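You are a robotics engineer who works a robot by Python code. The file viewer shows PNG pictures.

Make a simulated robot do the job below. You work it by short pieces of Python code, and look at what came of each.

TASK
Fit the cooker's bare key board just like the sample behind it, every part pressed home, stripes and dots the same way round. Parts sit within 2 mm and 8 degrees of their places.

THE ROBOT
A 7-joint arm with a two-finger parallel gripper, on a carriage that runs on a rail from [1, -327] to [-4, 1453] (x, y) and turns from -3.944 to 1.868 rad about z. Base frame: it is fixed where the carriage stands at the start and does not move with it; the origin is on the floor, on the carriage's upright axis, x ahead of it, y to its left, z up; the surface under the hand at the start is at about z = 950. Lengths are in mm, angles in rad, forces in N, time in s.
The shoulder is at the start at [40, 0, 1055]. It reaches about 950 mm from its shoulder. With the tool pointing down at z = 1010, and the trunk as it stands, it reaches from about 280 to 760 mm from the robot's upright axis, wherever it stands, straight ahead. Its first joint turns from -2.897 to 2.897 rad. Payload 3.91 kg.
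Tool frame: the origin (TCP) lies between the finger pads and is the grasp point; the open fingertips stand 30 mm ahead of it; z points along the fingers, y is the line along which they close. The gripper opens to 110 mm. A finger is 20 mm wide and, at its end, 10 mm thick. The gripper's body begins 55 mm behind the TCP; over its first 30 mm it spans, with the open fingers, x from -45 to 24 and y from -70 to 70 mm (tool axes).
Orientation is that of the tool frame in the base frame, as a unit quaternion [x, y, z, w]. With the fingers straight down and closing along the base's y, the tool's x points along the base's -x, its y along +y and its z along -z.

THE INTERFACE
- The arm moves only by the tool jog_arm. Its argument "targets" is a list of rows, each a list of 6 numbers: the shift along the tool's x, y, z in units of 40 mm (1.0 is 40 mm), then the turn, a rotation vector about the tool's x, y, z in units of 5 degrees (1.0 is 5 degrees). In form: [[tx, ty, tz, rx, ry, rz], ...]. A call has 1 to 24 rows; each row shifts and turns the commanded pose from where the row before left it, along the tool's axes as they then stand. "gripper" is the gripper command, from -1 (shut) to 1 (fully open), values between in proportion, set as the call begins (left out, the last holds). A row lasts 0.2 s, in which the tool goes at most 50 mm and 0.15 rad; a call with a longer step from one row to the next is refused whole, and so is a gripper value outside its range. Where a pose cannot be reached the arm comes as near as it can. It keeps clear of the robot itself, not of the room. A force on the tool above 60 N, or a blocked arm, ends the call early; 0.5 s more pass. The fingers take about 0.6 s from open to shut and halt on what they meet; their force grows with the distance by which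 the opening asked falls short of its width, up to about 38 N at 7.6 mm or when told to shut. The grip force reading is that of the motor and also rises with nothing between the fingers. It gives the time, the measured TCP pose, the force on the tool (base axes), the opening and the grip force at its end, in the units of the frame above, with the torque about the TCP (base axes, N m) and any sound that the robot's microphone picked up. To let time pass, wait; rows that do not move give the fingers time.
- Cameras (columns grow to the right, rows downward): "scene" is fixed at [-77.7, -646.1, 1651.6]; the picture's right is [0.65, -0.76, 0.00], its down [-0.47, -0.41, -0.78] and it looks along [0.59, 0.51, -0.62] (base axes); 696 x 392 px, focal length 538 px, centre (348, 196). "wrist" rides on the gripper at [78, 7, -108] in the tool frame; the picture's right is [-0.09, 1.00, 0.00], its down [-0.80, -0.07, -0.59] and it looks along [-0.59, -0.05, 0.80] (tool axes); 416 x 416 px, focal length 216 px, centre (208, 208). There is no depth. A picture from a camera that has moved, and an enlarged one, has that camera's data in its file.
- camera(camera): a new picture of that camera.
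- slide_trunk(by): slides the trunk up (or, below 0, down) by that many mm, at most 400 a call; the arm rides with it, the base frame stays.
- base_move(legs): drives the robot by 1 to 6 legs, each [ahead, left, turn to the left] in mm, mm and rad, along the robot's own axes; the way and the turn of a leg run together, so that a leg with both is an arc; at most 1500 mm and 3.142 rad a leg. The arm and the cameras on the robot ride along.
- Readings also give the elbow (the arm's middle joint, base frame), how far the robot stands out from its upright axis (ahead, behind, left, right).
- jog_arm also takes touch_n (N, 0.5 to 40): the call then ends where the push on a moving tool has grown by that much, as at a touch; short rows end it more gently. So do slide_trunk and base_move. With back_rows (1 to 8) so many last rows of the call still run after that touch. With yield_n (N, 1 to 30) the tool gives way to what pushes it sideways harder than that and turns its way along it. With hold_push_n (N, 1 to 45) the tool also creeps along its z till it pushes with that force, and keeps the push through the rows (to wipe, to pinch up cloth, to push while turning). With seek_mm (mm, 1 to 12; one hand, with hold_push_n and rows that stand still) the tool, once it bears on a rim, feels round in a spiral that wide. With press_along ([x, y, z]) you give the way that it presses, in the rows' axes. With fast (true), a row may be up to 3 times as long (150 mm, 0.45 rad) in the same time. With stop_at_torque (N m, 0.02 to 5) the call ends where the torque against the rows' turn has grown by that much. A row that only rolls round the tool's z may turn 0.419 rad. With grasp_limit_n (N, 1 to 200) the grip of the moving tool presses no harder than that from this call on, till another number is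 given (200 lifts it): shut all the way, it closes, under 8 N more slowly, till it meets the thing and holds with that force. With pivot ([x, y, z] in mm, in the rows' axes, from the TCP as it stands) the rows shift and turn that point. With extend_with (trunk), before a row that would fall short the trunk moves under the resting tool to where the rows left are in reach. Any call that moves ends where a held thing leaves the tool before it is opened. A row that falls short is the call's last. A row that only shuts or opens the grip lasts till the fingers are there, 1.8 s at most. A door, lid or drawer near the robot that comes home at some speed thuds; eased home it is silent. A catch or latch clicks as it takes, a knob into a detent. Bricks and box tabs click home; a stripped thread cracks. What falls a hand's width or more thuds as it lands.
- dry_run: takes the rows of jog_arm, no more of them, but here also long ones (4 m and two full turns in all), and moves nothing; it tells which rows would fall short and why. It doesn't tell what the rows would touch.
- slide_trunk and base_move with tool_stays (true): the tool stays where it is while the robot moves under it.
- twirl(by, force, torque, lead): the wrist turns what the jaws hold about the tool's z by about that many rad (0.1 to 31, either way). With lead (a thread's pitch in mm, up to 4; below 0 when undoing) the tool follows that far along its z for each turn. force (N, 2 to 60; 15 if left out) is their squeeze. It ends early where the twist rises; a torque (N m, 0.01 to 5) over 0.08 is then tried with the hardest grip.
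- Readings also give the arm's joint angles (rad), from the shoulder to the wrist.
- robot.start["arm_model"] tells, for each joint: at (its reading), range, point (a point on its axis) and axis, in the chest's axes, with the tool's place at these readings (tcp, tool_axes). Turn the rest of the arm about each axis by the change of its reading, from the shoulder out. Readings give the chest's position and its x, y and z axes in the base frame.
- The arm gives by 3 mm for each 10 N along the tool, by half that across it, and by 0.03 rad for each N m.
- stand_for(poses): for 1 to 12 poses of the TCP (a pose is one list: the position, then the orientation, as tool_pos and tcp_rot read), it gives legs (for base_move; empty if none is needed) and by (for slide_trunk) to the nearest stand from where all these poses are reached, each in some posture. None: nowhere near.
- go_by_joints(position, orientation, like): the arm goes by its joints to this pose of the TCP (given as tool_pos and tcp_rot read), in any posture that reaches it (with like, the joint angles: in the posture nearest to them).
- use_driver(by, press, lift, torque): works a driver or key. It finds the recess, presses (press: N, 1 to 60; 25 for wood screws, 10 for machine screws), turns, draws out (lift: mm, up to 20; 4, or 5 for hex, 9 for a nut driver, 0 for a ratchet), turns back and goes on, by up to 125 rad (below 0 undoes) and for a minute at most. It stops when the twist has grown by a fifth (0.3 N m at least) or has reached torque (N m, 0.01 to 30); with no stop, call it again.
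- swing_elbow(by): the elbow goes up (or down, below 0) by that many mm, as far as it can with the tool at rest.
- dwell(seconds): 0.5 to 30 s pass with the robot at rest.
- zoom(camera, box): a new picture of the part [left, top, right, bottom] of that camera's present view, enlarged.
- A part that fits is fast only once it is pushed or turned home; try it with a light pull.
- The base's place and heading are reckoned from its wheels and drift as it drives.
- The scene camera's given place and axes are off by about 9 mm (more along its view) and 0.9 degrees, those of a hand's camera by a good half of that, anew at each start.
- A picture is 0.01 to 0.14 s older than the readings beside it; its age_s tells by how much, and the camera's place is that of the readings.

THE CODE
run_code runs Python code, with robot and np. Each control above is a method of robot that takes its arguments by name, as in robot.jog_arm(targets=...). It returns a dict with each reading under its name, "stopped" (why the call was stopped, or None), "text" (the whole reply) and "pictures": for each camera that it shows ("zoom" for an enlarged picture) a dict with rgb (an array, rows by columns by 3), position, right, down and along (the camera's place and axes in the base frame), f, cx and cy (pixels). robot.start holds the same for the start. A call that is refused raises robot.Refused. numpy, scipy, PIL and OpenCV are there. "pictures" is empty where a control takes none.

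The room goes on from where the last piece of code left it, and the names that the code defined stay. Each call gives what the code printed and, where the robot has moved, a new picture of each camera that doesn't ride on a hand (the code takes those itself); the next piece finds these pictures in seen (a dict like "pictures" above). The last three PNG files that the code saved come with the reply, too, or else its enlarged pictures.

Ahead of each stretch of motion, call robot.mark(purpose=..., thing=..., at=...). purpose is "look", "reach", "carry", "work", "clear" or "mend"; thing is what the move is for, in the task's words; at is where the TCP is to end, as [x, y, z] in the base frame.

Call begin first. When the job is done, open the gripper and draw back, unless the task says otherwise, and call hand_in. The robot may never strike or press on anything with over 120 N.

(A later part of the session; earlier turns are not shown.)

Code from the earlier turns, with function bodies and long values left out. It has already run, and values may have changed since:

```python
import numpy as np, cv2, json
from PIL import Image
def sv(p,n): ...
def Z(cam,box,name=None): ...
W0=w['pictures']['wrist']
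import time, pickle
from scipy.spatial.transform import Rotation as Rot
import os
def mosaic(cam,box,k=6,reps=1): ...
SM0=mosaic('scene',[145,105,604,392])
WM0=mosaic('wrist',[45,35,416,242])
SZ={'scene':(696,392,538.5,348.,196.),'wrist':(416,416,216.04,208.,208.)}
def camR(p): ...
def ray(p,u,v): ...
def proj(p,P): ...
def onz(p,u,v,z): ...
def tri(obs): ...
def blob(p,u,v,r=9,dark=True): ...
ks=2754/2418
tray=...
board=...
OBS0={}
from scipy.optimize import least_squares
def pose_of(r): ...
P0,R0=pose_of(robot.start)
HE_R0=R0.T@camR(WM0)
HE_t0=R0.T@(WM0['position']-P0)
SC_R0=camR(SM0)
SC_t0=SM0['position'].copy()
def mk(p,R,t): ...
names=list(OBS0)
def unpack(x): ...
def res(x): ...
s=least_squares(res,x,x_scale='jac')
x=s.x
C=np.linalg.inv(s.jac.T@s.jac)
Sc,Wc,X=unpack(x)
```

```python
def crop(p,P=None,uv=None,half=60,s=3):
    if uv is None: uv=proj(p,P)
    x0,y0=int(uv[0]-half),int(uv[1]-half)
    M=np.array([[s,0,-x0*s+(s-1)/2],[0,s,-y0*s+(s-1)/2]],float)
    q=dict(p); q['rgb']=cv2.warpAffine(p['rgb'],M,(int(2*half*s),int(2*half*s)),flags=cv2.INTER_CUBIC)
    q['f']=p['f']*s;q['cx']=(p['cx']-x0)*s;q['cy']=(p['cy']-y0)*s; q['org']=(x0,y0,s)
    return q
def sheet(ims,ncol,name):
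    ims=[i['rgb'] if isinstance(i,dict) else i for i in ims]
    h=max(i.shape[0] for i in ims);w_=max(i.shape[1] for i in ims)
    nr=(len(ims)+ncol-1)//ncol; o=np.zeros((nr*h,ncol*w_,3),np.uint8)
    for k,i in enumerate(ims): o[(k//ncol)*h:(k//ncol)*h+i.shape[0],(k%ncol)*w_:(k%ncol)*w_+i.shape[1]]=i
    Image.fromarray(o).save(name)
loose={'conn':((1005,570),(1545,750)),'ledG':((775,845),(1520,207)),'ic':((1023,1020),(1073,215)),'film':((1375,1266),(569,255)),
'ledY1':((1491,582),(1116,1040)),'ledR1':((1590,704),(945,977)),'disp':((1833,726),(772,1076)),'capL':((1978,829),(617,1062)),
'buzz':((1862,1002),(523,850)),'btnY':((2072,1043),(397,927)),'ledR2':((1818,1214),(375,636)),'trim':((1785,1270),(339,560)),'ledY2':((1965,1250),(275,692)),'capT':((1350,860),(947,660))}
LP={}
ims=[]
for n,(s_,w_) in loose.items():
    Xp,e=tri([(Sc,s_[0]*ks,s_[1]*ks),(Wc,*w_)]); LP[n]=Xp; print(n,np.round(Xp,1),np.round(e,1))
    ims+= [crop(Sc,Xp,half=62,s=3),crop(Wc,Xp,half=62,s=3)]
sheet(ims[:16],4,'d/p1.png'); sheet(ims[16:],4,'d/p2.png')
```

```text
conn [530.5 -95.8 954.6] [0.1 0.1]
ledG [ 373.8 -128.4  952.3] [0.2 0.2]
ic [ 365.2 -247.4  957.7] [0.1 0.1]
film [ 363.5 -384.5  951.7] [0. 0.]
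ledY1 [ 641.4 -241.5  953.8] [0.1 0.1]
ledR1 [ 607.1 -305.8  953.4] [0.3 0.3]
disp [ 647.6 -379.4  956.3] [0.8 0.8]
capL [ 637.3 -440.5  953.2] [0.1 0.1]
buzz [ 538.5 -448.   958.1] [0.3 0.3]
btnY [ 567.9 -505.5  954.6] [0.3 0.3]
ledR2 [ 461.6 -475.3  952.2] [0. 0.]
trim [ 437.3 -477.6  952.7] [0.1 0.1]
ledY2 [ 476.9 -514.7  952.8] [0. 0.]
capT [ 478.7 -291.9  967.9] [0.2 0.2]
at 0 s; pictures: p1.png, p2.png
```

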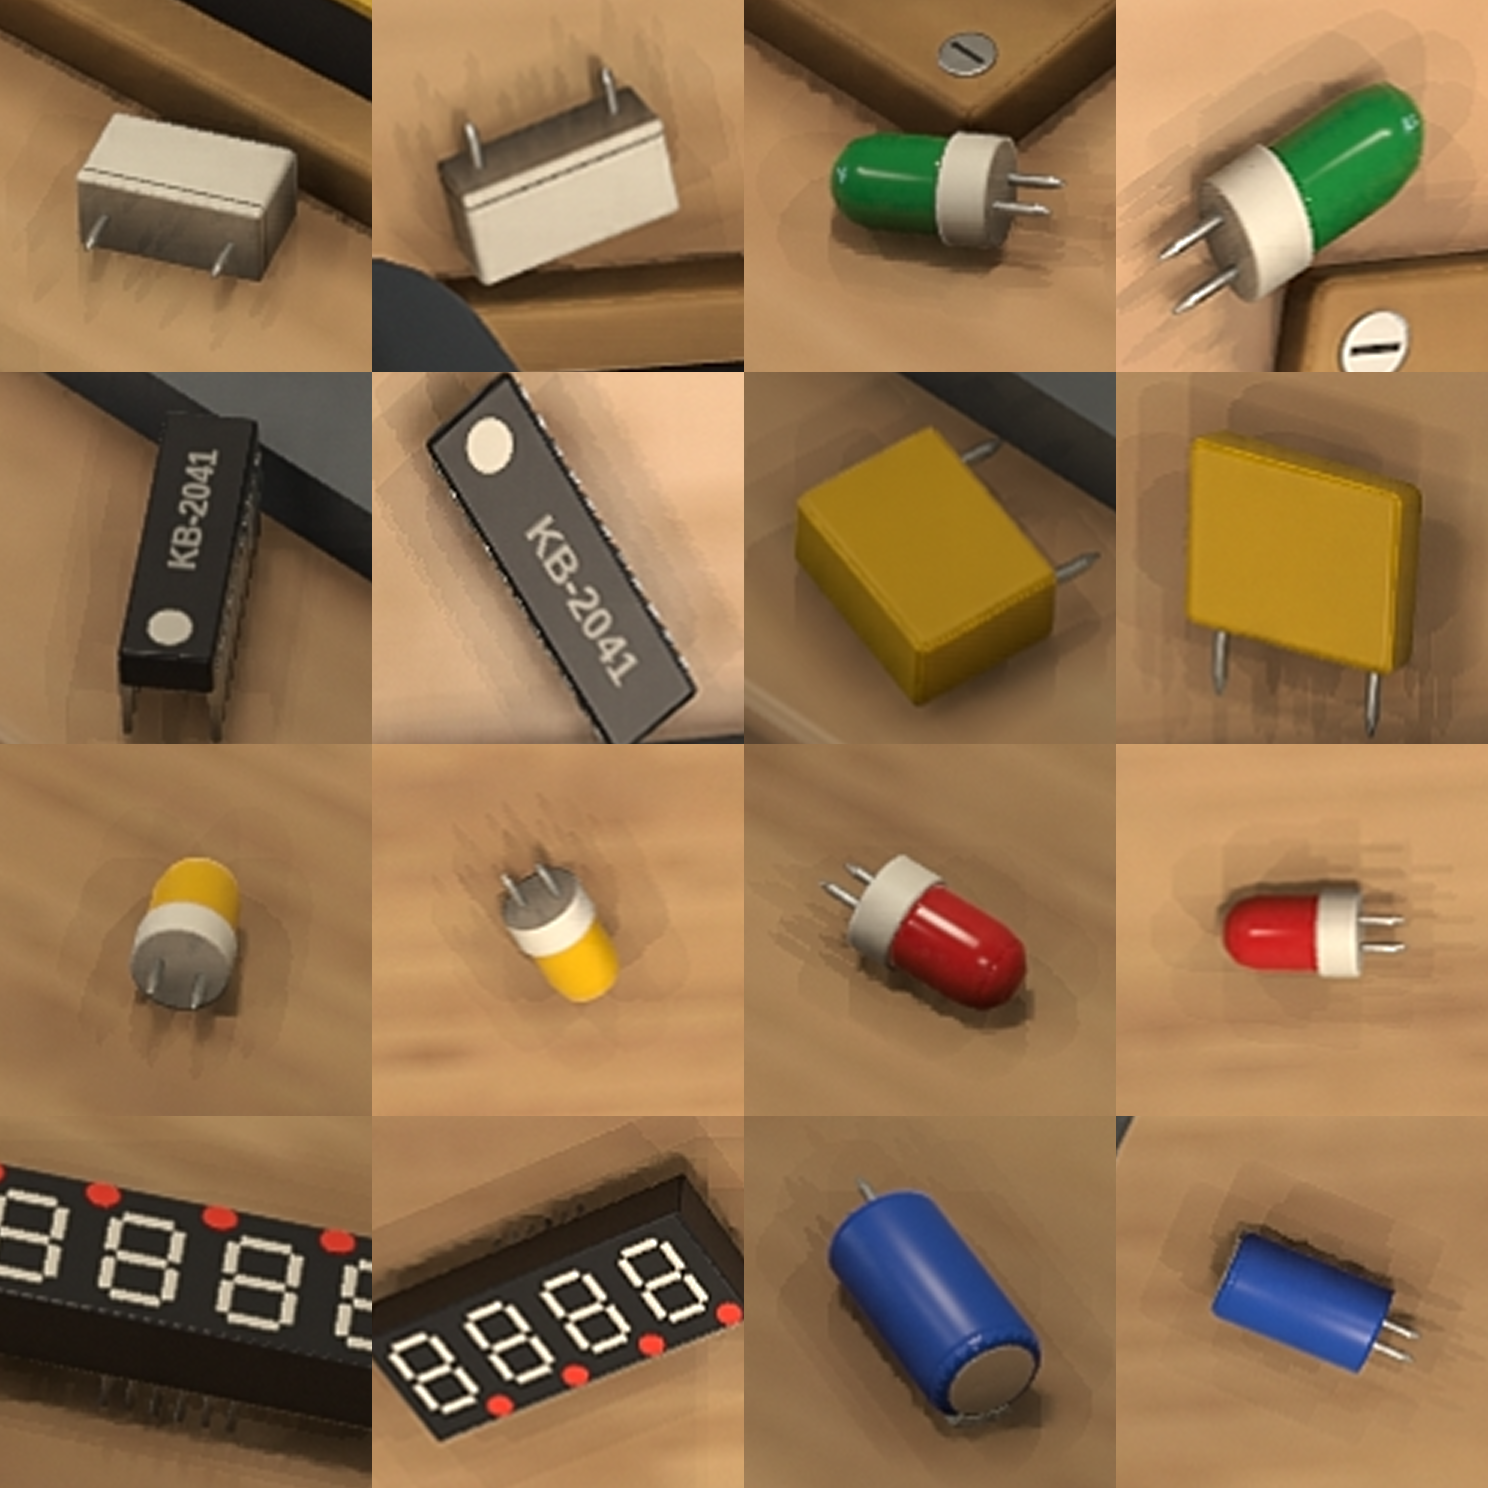

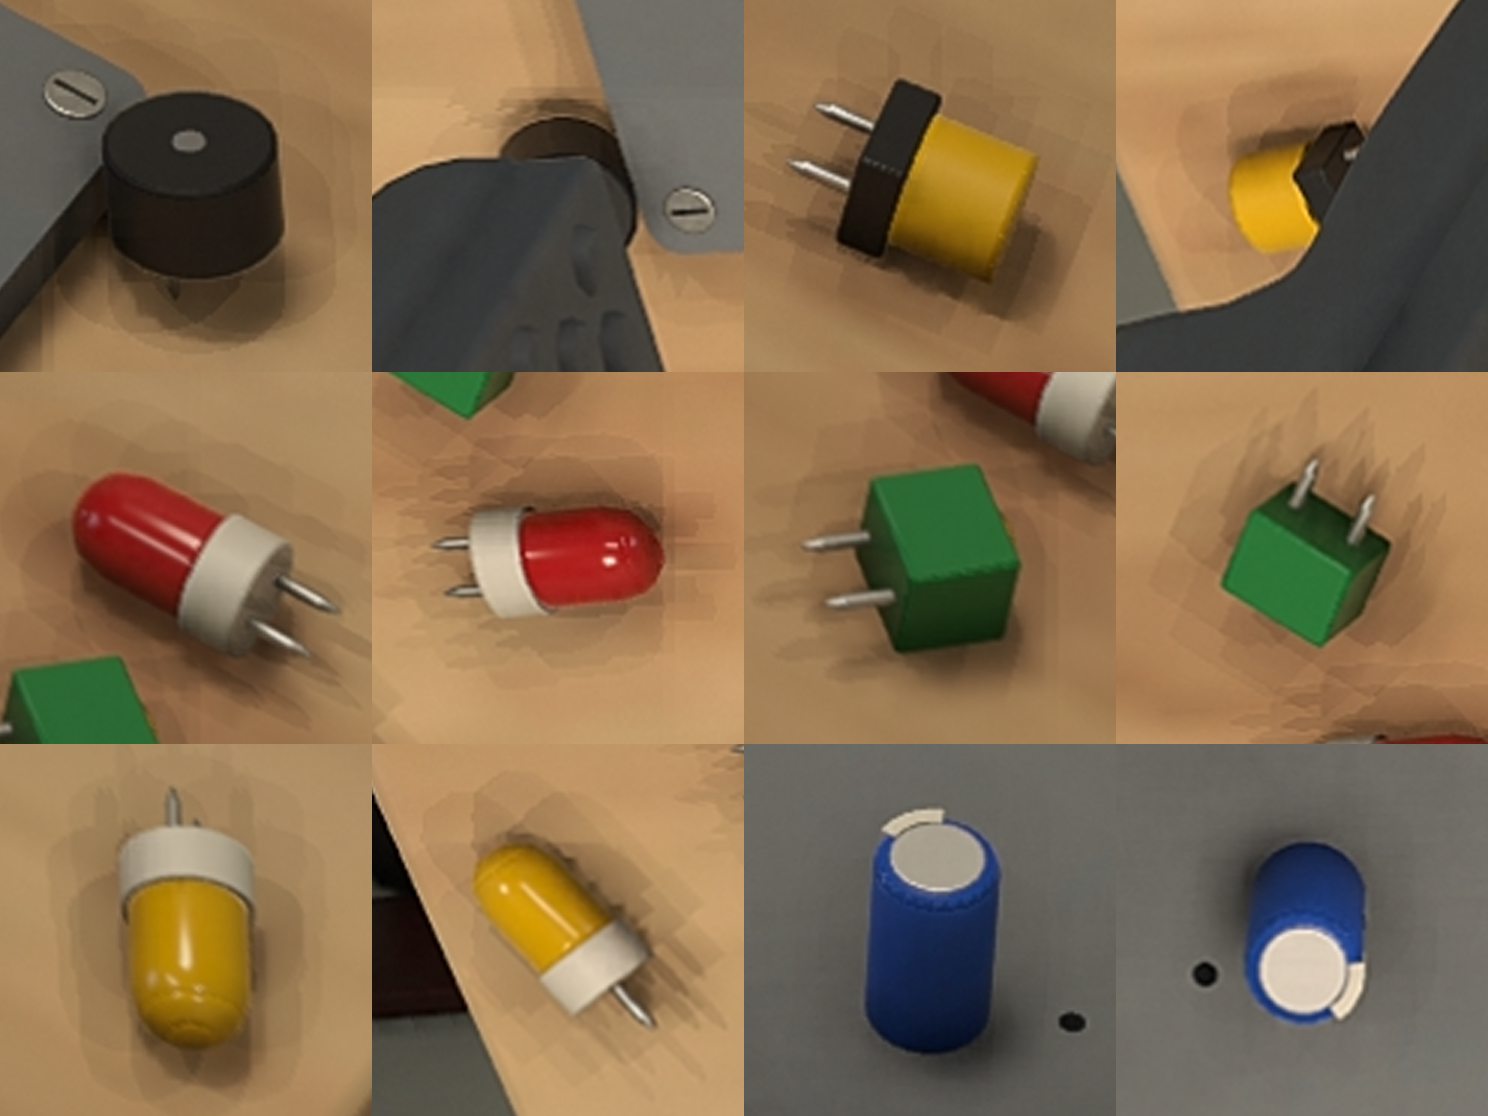

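View /workdir/runs/start0/d/p1.png

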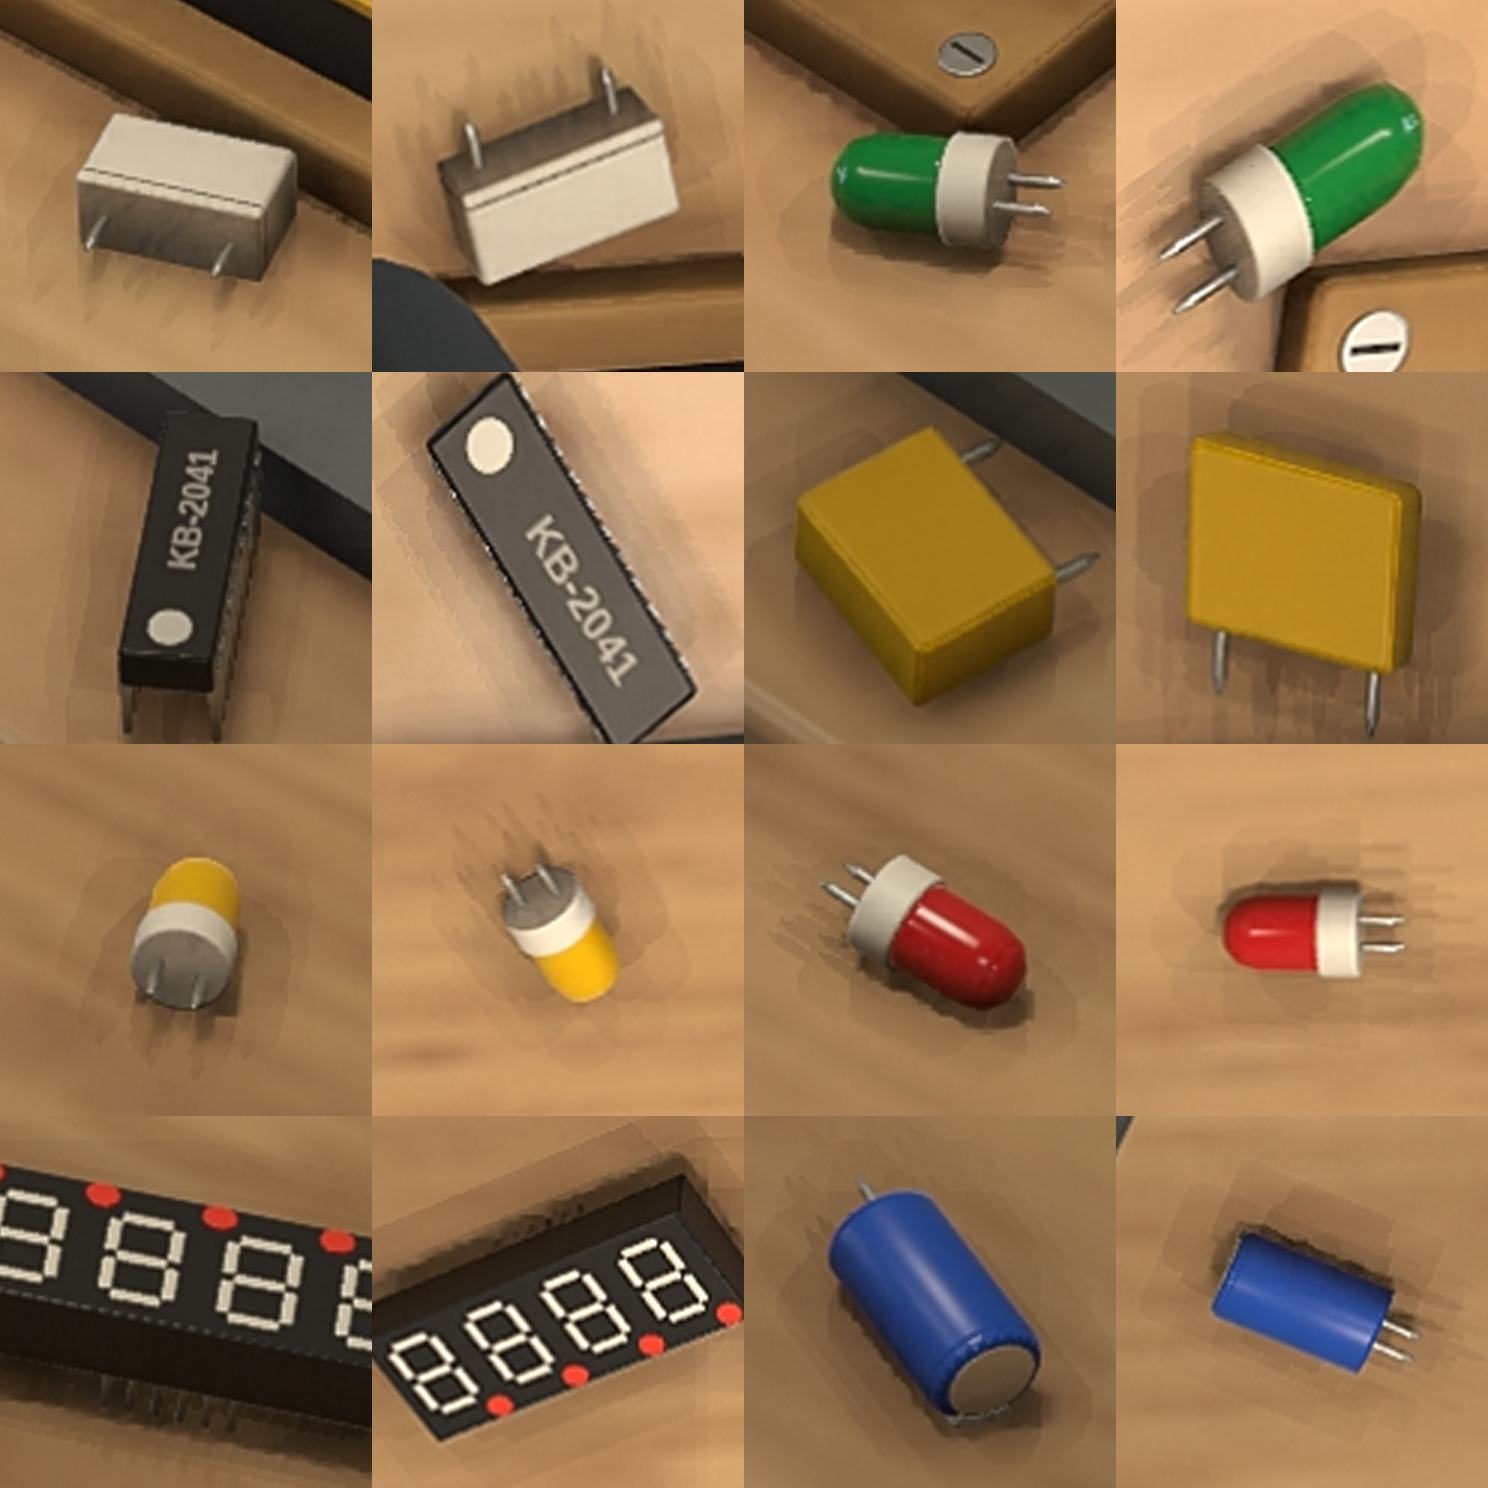

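View /workdir/runs/start0/d/p2.png

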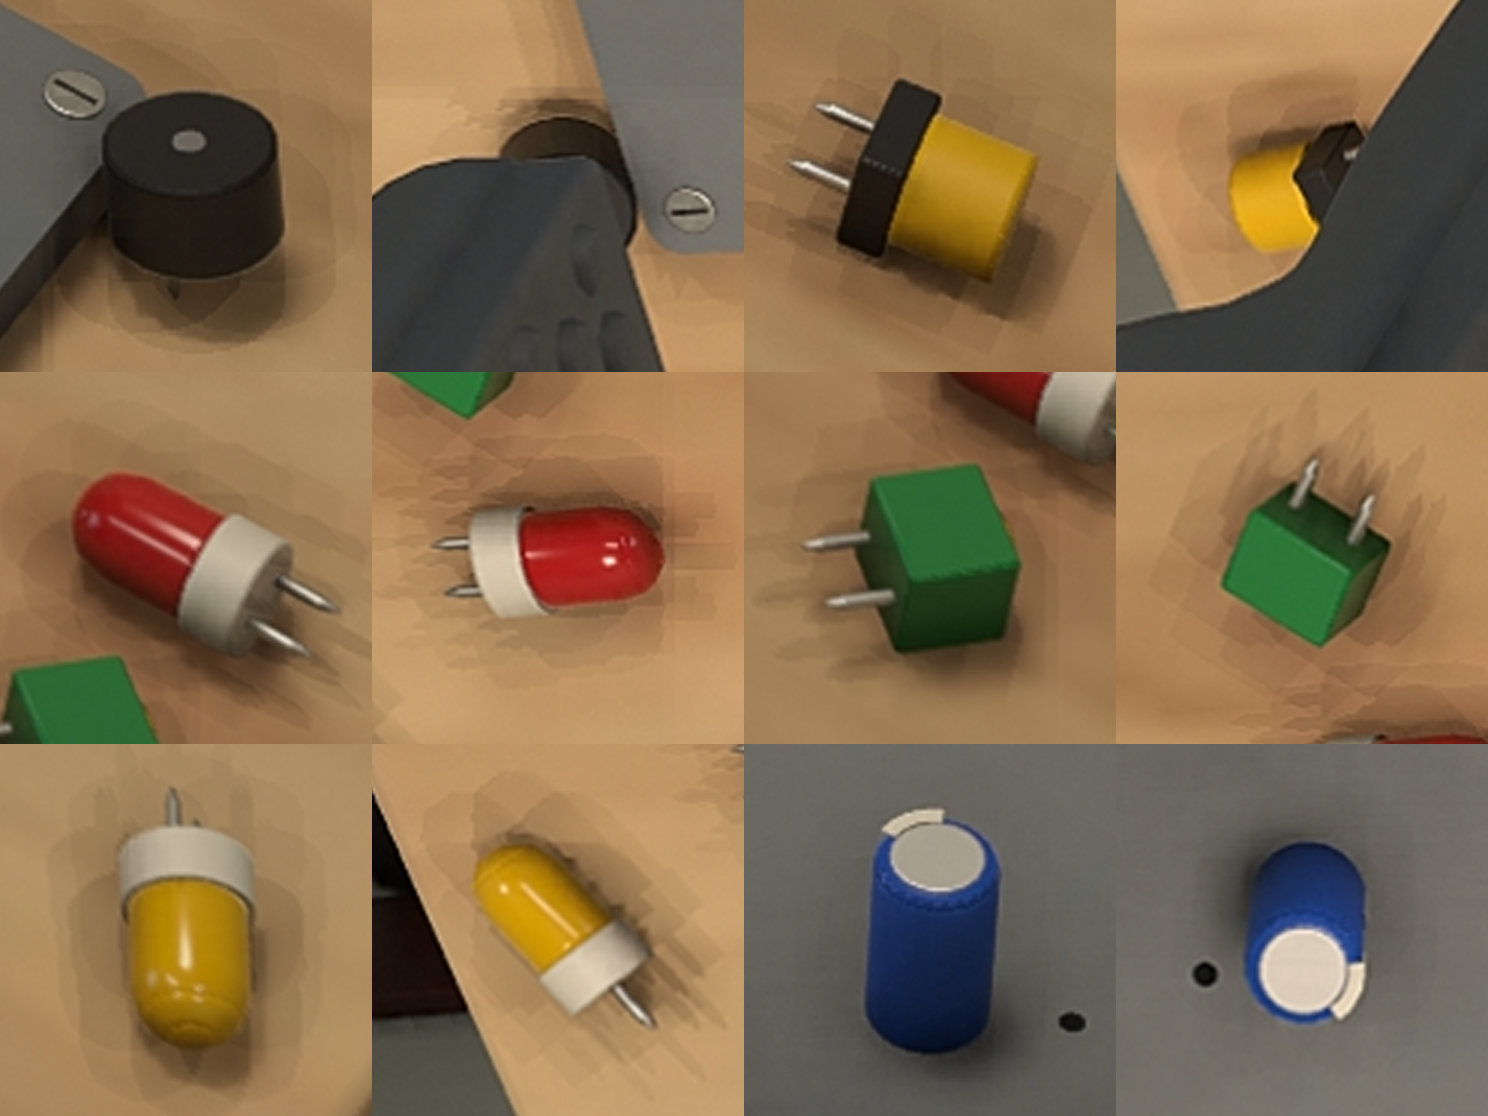

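```python
np.set_printoptions(suppress=True,precision=2,linewidth=160)
def T2(page,a,b):
    o=[]
    for (u,v) in (a,b):
        k=page*16+int(v//372)*4+int(u//372); o.append((ims[k],u%372,v%372))
    X,e=tri(o); return X,max(e)
pts={'conn':[(0,(86,250),(470,123)),(0,(214,275),(605,68)),(0,(104,219),(477,166)),(0,(230,245),(613,111)),(0,(78,178),(662,122)),(0,(260,215),(464,198)),(0,(116,113),(679,207)),(0,(297,150),(486,285))],
'ledG':[(0,(1064,183),(1175,313)),(0,(1050,210),(1159,261)),(0,(1008,180),(1229,275)),(0,(994,206),(1218,222))],
'film':[(0,(1000,440),(1374,738)),(0,(1101,555),(1219,696)),(0,(932,428),(1395,671)),(0,(1056,575),(1187,620)),(0,(798,500),(1402,492)),(0,(920,649),(1190,438))],
'ledY1':[(0,(150,995),(541,863)),(0,(195,1008),(503,873)),(0,(157,962),(554,893)),(0,(202,975),(520,904))],
'ledR1':[(0,(845,864),(1405,947)),(0,(820,884),(1404,920))],
'capL':[(0,(860,1180),(1413,1361))],
'ledR2':[(1,(343,611),(444,594)),(1,(311,655),(431,546))],
'trim':[(1,(802,546),(1372,494)),(1,(824,603),(1316,458)),(1,(868,539),(1354,541)),(1,(893,597),(1295,505)),(1,(873,477),(1351,573)),(1,(907,580),(1255,510)),(1,(978,464),(1319,647)),(1,(1019,563),(1222,586))],
'ledY2':[(1,(173,787),(656,1028))],
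'capT':[(1,(937,856),(1302,970)),(1,(912,818),(1352,993))],
'ic':[(0,(170,627),(490,445)),(0,(257,420),(620,755)),(0,(166,414),(697,690)),(0,(120,653),(509,374)),(0,(212,657),(426,443))],
'disp':[(0,(103,1195),(651,1345)),(0,(220,1218),(575,1376)),(0,(338,1241),(500,1406))]}
PT={}
for n,l in pts.items():
    print(n); PT[n]=[]
    for pg,a,b in l:
        X,e=T2(pg,a,b); print('   ',X,round(e,2)); PT[n].append(X)
```

```text
conn
    [ 512.49 -106.19  964.13] 6.67
    [525.99 -94.06 943.84] 7.07
    [ 517.02 -104.97  965.02] 6.78
    [531.45 -91.86 943.34] 6.93
    [522.98 -86.41 955.84] 0.06
    [ 529.76 -107.17  957.1 ] 0.11
    [532.74 -83.34 957.28] 0.18
    [ 540.7  -103.07  957.12] 0.19
ledG
    [ 382.47 -138.49  952.53] 0.06
    [ 378.17 -140.83  953.67] 0.06
    [ 379.81 -133.63  951.86] 0.35
    [ 375.61 -135.68  952.88] 0.19
film
    [ 377.99 -381.73  951.14] 0.07
    [ 373.5  -395.22  951.27] 0.04
    [ 372.72 -377.66  954.62] 0.26
    [ 366.83 -395.01  955.43] 0.09
    [ 359.02 -373.3   955.12] 0.26
    [ 353.14 -390.56  955.85] 0.08
ledY1
    [ 631.03 -243.48  952.51] 0.11
    [ 632.33 -248.44  952.43] 0.14
    [ 634.66 -241.96  954.12] 0.02
    [ 636.92 -246.37  953.08] 0.04
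ledR1
    [ 610.4  -293.23  953.28] 0.02
    [ 606.07 -292.96  953.43] 0.08
capL
    [ 646.81 -427.73  954.98] 0.0
ledR2
    [ 463.93 -488.51  953.75] 0.12
    [ 458.96 -488.37  952.76] 0.01
trim
    [ 431.61 -468.3   952.56] 0.03
    [ 427.65 -472.64  952.64] 0.01
    [ 436.16 -472.15  952.06] 0.04
    [ 432.1  -476.75  952.29] 0.05
    [ 437.83 -470.8   957.75] 0.05
    [ 430.81 -478.19  957.48] 0.17
    [ 444.88 -476.99  957.52] 0.02
    [ 438.03 -484.58  957.59] 0.03
ledY2
    [ 487.99 -507.43  955.13] 0.14
capT
    [ 478.97 -291.89  978.13] 0.02
    [ 481.8  -287.01  977.97] 0.05
ic
    [ 356.15 -253.11  960.83] 0.04
    [ 448.95 -247.31 1027.51] 94.23
    [ 375.85 -235.63  960.13] 0.02
    [ 351.28 -251.23  960.26] 0.06
    [ 355.55 -258.63  961.34] 0.09
disp
    [ 650.84 -366.91  962.05] 0.03
    [ 655.33 -377.91  962.03] 0.03
    [ 659.8  -388.91  961.99] 0.03
at 0 s; pictures: none, as the robot has not moved
```

```python
smp={'sbtn1':((705,277),(2172,849)),'sbtn3':((835,342),(1935,866)),'scap1':((848,218),(2031,1019)),'scap2':((899,240),(1946,1024)),'sconn':((797,208),(2112,997)),'sic':((972,298),(1815,1017)),'sdisp':((922,328),(1848,948)),'sled1':((747,238),(2152,928))}
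ims=[]
for n,(s_,w_) in smp.items():
    Xp,e=tri([(Sc,s_[0]*ks,s_[1]*ks),(Wc,*w_)]); LP[n]=Xp; print(n,np.round(Xp,1),np.round(e,1))
    ims+= [crop(Sc,Xp-[0,0,4],half=62,s=3),crop(Wc,Xp-[0,0,4],half=62,s=3)]
sheet(ims[4:],4,'a.png')
def colorblob(p,u,v,r=40,tol=22):
    x0,y0=int(u)-r,int(v)-r
    a=cv2.GaussianBlur(p['rgb'][y0:y0+2*r+1,x0:x0+2*r+1].astype(np.float32),(0,0),0.7)
    ref=np.median(a[r-3:r+4,r-3:r+4].reshape(-1,3),0)
    m=(np.linalg.norm(a-ref,axis=2)<tol).astype(np.uint8)
    n,lab=cv2.connectedComponents(m); m=lab==lab[r,r]
    yy,xx=np.nonzero(m); return xx.mean()+x0+.5,yy.mean()+y0+.5,m.sum()
tb={'btnW1':((1062,903),(1137,376)),'btnB':((1148,955),(1006,388)),'btnW2':((1267,907),(959,541)),'btnG':((1473,904),(813,694)),'btnR':((1567,957),(703,703)),'sbtn2':((768,308),(2058,858)),'sbtn4':((903,376),(1823,874)),'sbtn5':((974,411),(1705,882))}
for n,(s_,w_) in tb.items():
    a=colorblob(Sc,s_[0]*ks,s_[1]*ks,tol=14);b=colorblob(Wc,*w_,tol=14)
    Xp,e=tri([(Sc,*a[:2]),(Wc,*b[:2])]); LP[n]=Xp; print(n,Xp,np.round(e,2),a[2],b[2], 2*np.sqrt(b[2]/np.pi))
```

```text
sbtn1 [567.5 100.4 984.9] [0.3 0.3]
sbtn3 [567.2  25.4 985.7] [0.2 0.2]
scap1 [624.9  71.5 996.5] [0.7 0.7]
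scap2 [ 621.    38.8 1001.3] [0.4 0.4]
sconn [620.   97.6 993.6] [0.2 0.2]
sic [630.8   8.5 980.3] [0.3 0.3]
sdisp [601.9  10.8 980.1] [0.3 0.3]
sled1 [596.2 104.3 987.9] [0.2 0.2]
btnW1 [ 403.1  -231.58  970.64] [0.03 0.03] 997 1585 44.92309738213999
btnB [ 403.08 -267.75  970.53] [0.03 0.03] 1043 1416 42.46065467400368
btnW2 [ 443.06 -284.46  970.57] [0.02 0.02] 1011 1289 40.511797950271536
btnG [ 486.48 -335.18  970.51] [0.03 0.03] 1021 983 35.37788111906457
btnR [ 486.48 -370.65  970.41] [0.03 0.03] 1045 980 35.32385530828224
sbtn2 [570.44  67.11 984.48] [0.07 0.07] 485 880 33.47313548753602
sbtn4 [570.4   -8.04 984.38] [0.07 0.07] 541 859 33.0713285026094
sbtn5 [570.55 -45.55 984.05] [0.01 0.01] 558 873 33.33973788969849
at 0 s; pictures: a.png
```

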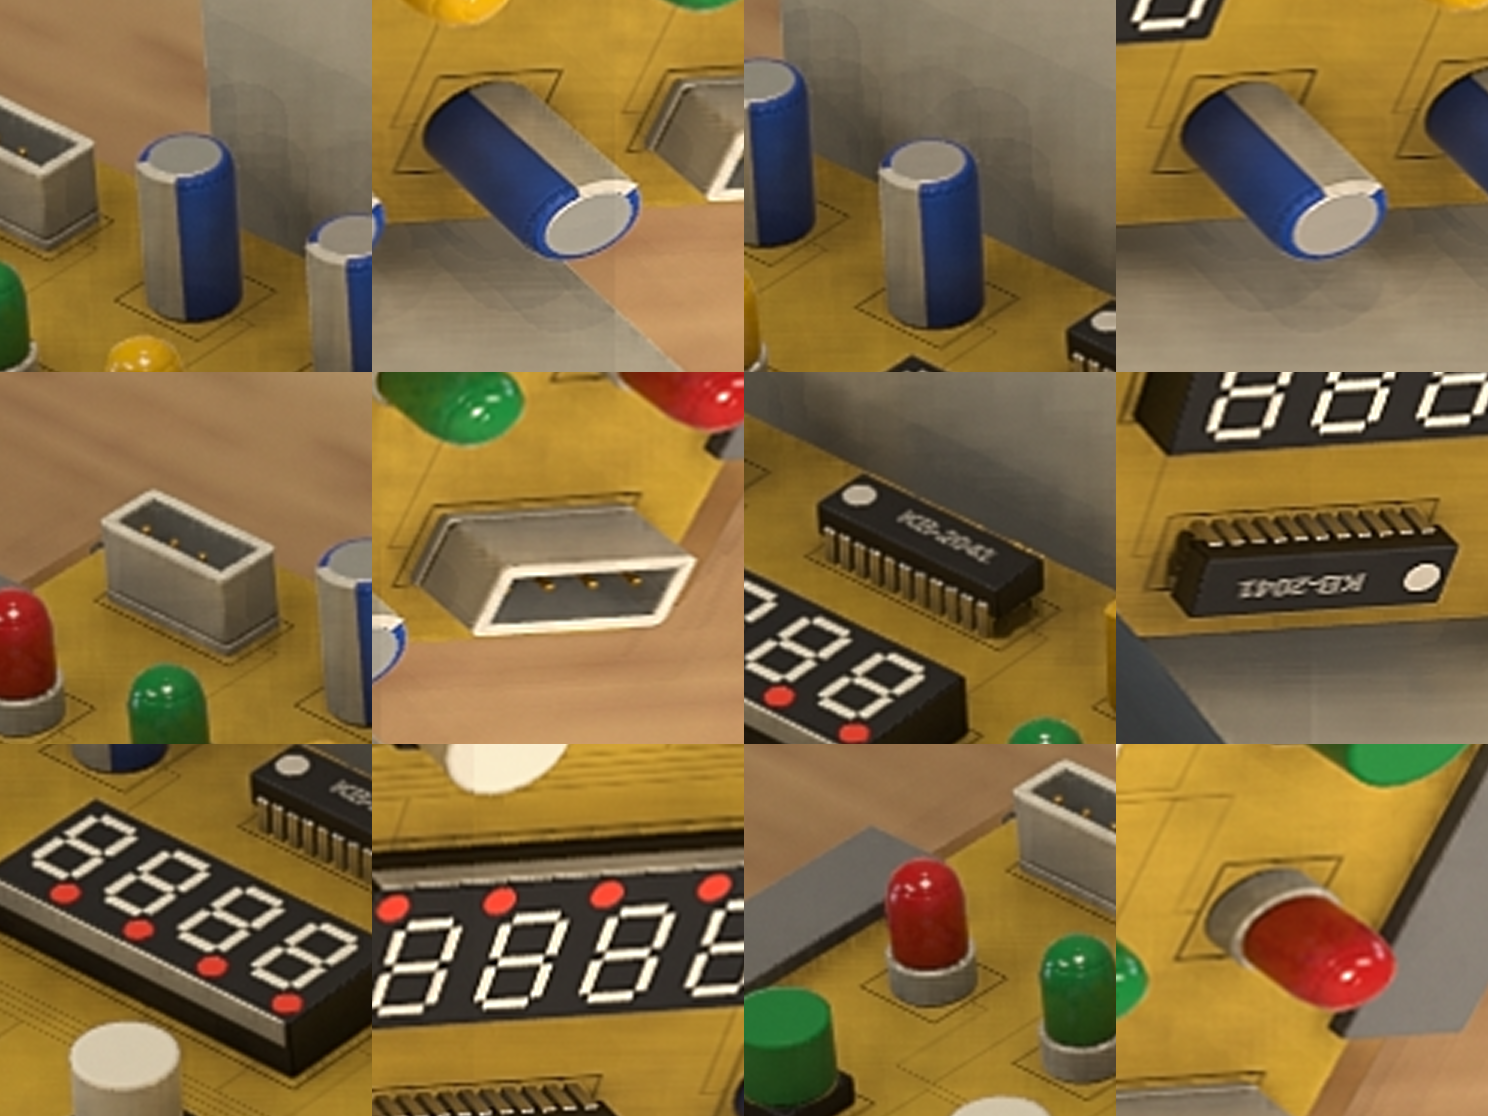

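```python
def T3(a,b,off=4):
    o=[]
    for (u,v) in (a,b):
        k=off+int(v//372)*4+int(u//372); o.append((ims[k],u%372,v%372))
    X,e=tri(o); return X,round(max(e),2)
for n,a,b in [('cap1',(185,155),(591,222)),('cap2',(928,160),(1337,223)),('icdot',(860,495),(1422,576)),('conn c1',(101,520),(696,558)),('conn c2',(220,585),(503,564)),('conn c3',(275,548),(474,634)),('conn c4',(155,490),(664,624)),('dot1',(65,893),(714,887)),('dot4',(287,1002),(394,907))]:
    print(n,*T3(a,b))
SG=mosaic('scene',[290,0,450,190])
sv(SG,'a.png')
q=crop(Sc,uv=(1105*ks,385*ks),half=130,s=3); sv(q,'b.png')
WG=mosaic('wrist',[20,150,400,300],k=3); sv(WG,'c.png')
```

```text
cap1 [630.24  77.08 992.58] 0.13
cap2 [630.16  48.3  992.71] 0.06
icdot [632.26  21.23 979.45] 0.08
conn c1 [625.68 119.2  983.63] 0.02
conn c2 [625.83  98.53 982.26] 0.06
conn c3 [635.64  98.61 982.84] 0.12
conn c4 [635.99 120.27 982.7 ] 0.29
dot1 [594.38  23.67 980.16] 0.01
dot4 [593.81 -12.42 980.84] 0.06
at 0 s; pictures: a.png, b.png, c.png
```

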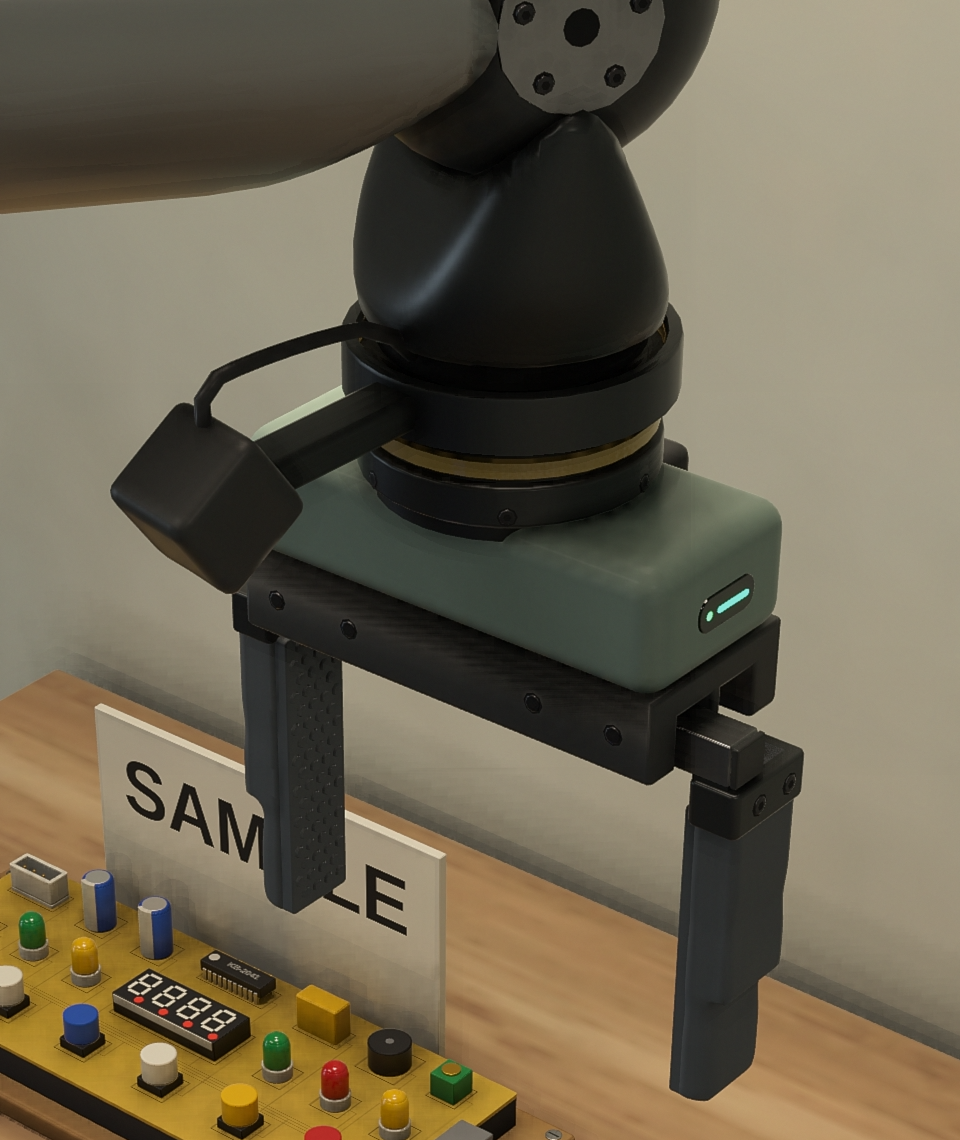

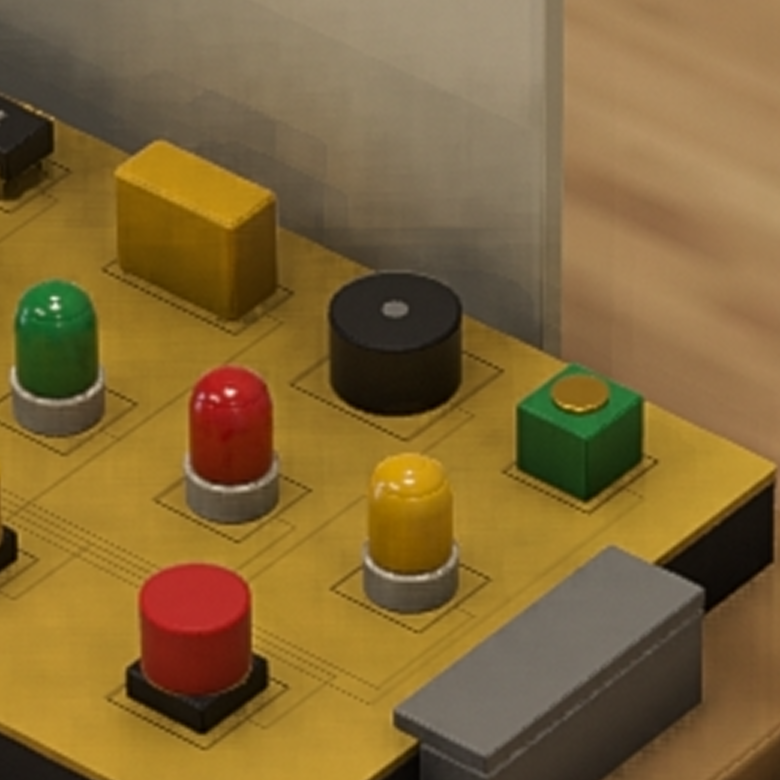

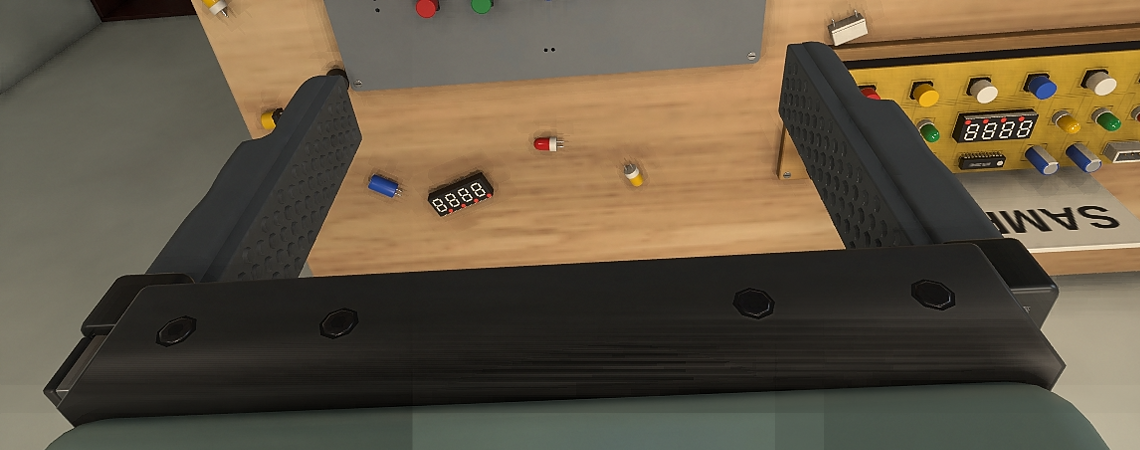

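```python
# rescale the two-view solution by the known round pin pitches, about the wrist camera
pp=[('t1',15),('t2',6),('t3',5),('t4',5),('t5',5),('t6',5),('t7',5),('t9',5),('t11',8),('t12',5),('b_btn6',8),('b_btn5',8),('b_btn4',8),('b_btn3',8),('b_film',14),('b_trim',6)]
XD=dict(zip(names,X))
print(sum(np.linalg.norm(XD[a+'a']-XD[a+'b']) for a,_ in pp)/sum(b for _,b in pp))
def ortho(p,x0,x1,y0,y1,z,s=8):
    # picture: up = +x, left = +y
    xs=x1-(np.arange(int((x1-x0)*s))+.5)/s; ys=y1-(np.arange(int((y1-y0)*s))+.5)/s
    G=np.stack(np.meshgrid(xs,ys,indexing='ij')+(np.full((len(xs),len(ys)),z),),-1) if False else np.dstack([*np.meshgrid(xs,ys,indexing='ij'),np.full((len(xs),len(ys)),z)])
    uv=proj(p,G)-0.5
    dep=(G-p['position'])@np.asarray(p['along'])
    uv[dep<=1]=-1e4
    return cv2.remap(p['rgb'],uv[...,0].astype(np.float32),uv[...,1].astype(np.float32),cv2.INTER_CUBIC)
o=ortho(Sc,370,505,-135,160,970.6,5); Image.fromarray(o).save('a.png')
o=ortho(Sc,330,690,-560,-70,952,3); Image.fromarray(o).save('b.png')
```

```text
Traceback (most recent call last):
  File "code13", line 5, in <module>
    print(sum(np.linalg.norm(XD[a+'a']-XD[a+'b']) for a,_ in pp)/sum(b for _,b in pp))
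          ~~~^^^^^^^^^^^^^^^^^^^^^^^^^^^^^^^^^^^^^^^^^^^^^^^^^^^
  File "code13", line 5, in <genexpr>
    print(sum(np.linalg.norm(XD[a+'a']-XD[a+'b']) for a,_ in pp)/sum(b for _,b in pp))
                                       ~~^^^^^^^
KeyError: 't2b'
at 0 s; pictures: none, as the robot has not moved
```

```python
x_init=x.copy()
XD=dict(zip(names,unpack(x_init)[2]))
print(sum(np.linalg.norm(XD[a+'a']-XD[a+'b']) for a,_ in pp)/sum(b for _,b in pp))
def ortho(p,x0,x1,y0,y1,z,s=8):
    xs=x1-(np.arange(int(round((x1-x0)*s)))+.5)/s; ys=y1-(np.arange(int(round((y1-y0)*s)))+.5)/s
    G=np.dstack([*np.meshgrid(xs,ys,indexing='ij'),np.full((len(xs),len(ys)),z)])
    uv=proj(p,G)-0.5
    dep=(G-p['position'])@np.asarray(p['along'])
    uv[dep<=1]=-1e4
    return cv2.remap(p['rgb'],uv[...,0].astype(np.float32),uv[...,1].astype(np.float32),cv2.INTER_CUBIC)
o=ortho(Sc,370,505,-135,160,970.6,5); Image.fromarray(o).save('a.png')
o=ortho(Sc,330,690,-560,-70,952,3); Image.fromarray(o).save('b.png')
```

```text
0.9911082991855835
at 0 s; pictures: a.png, b.png
```

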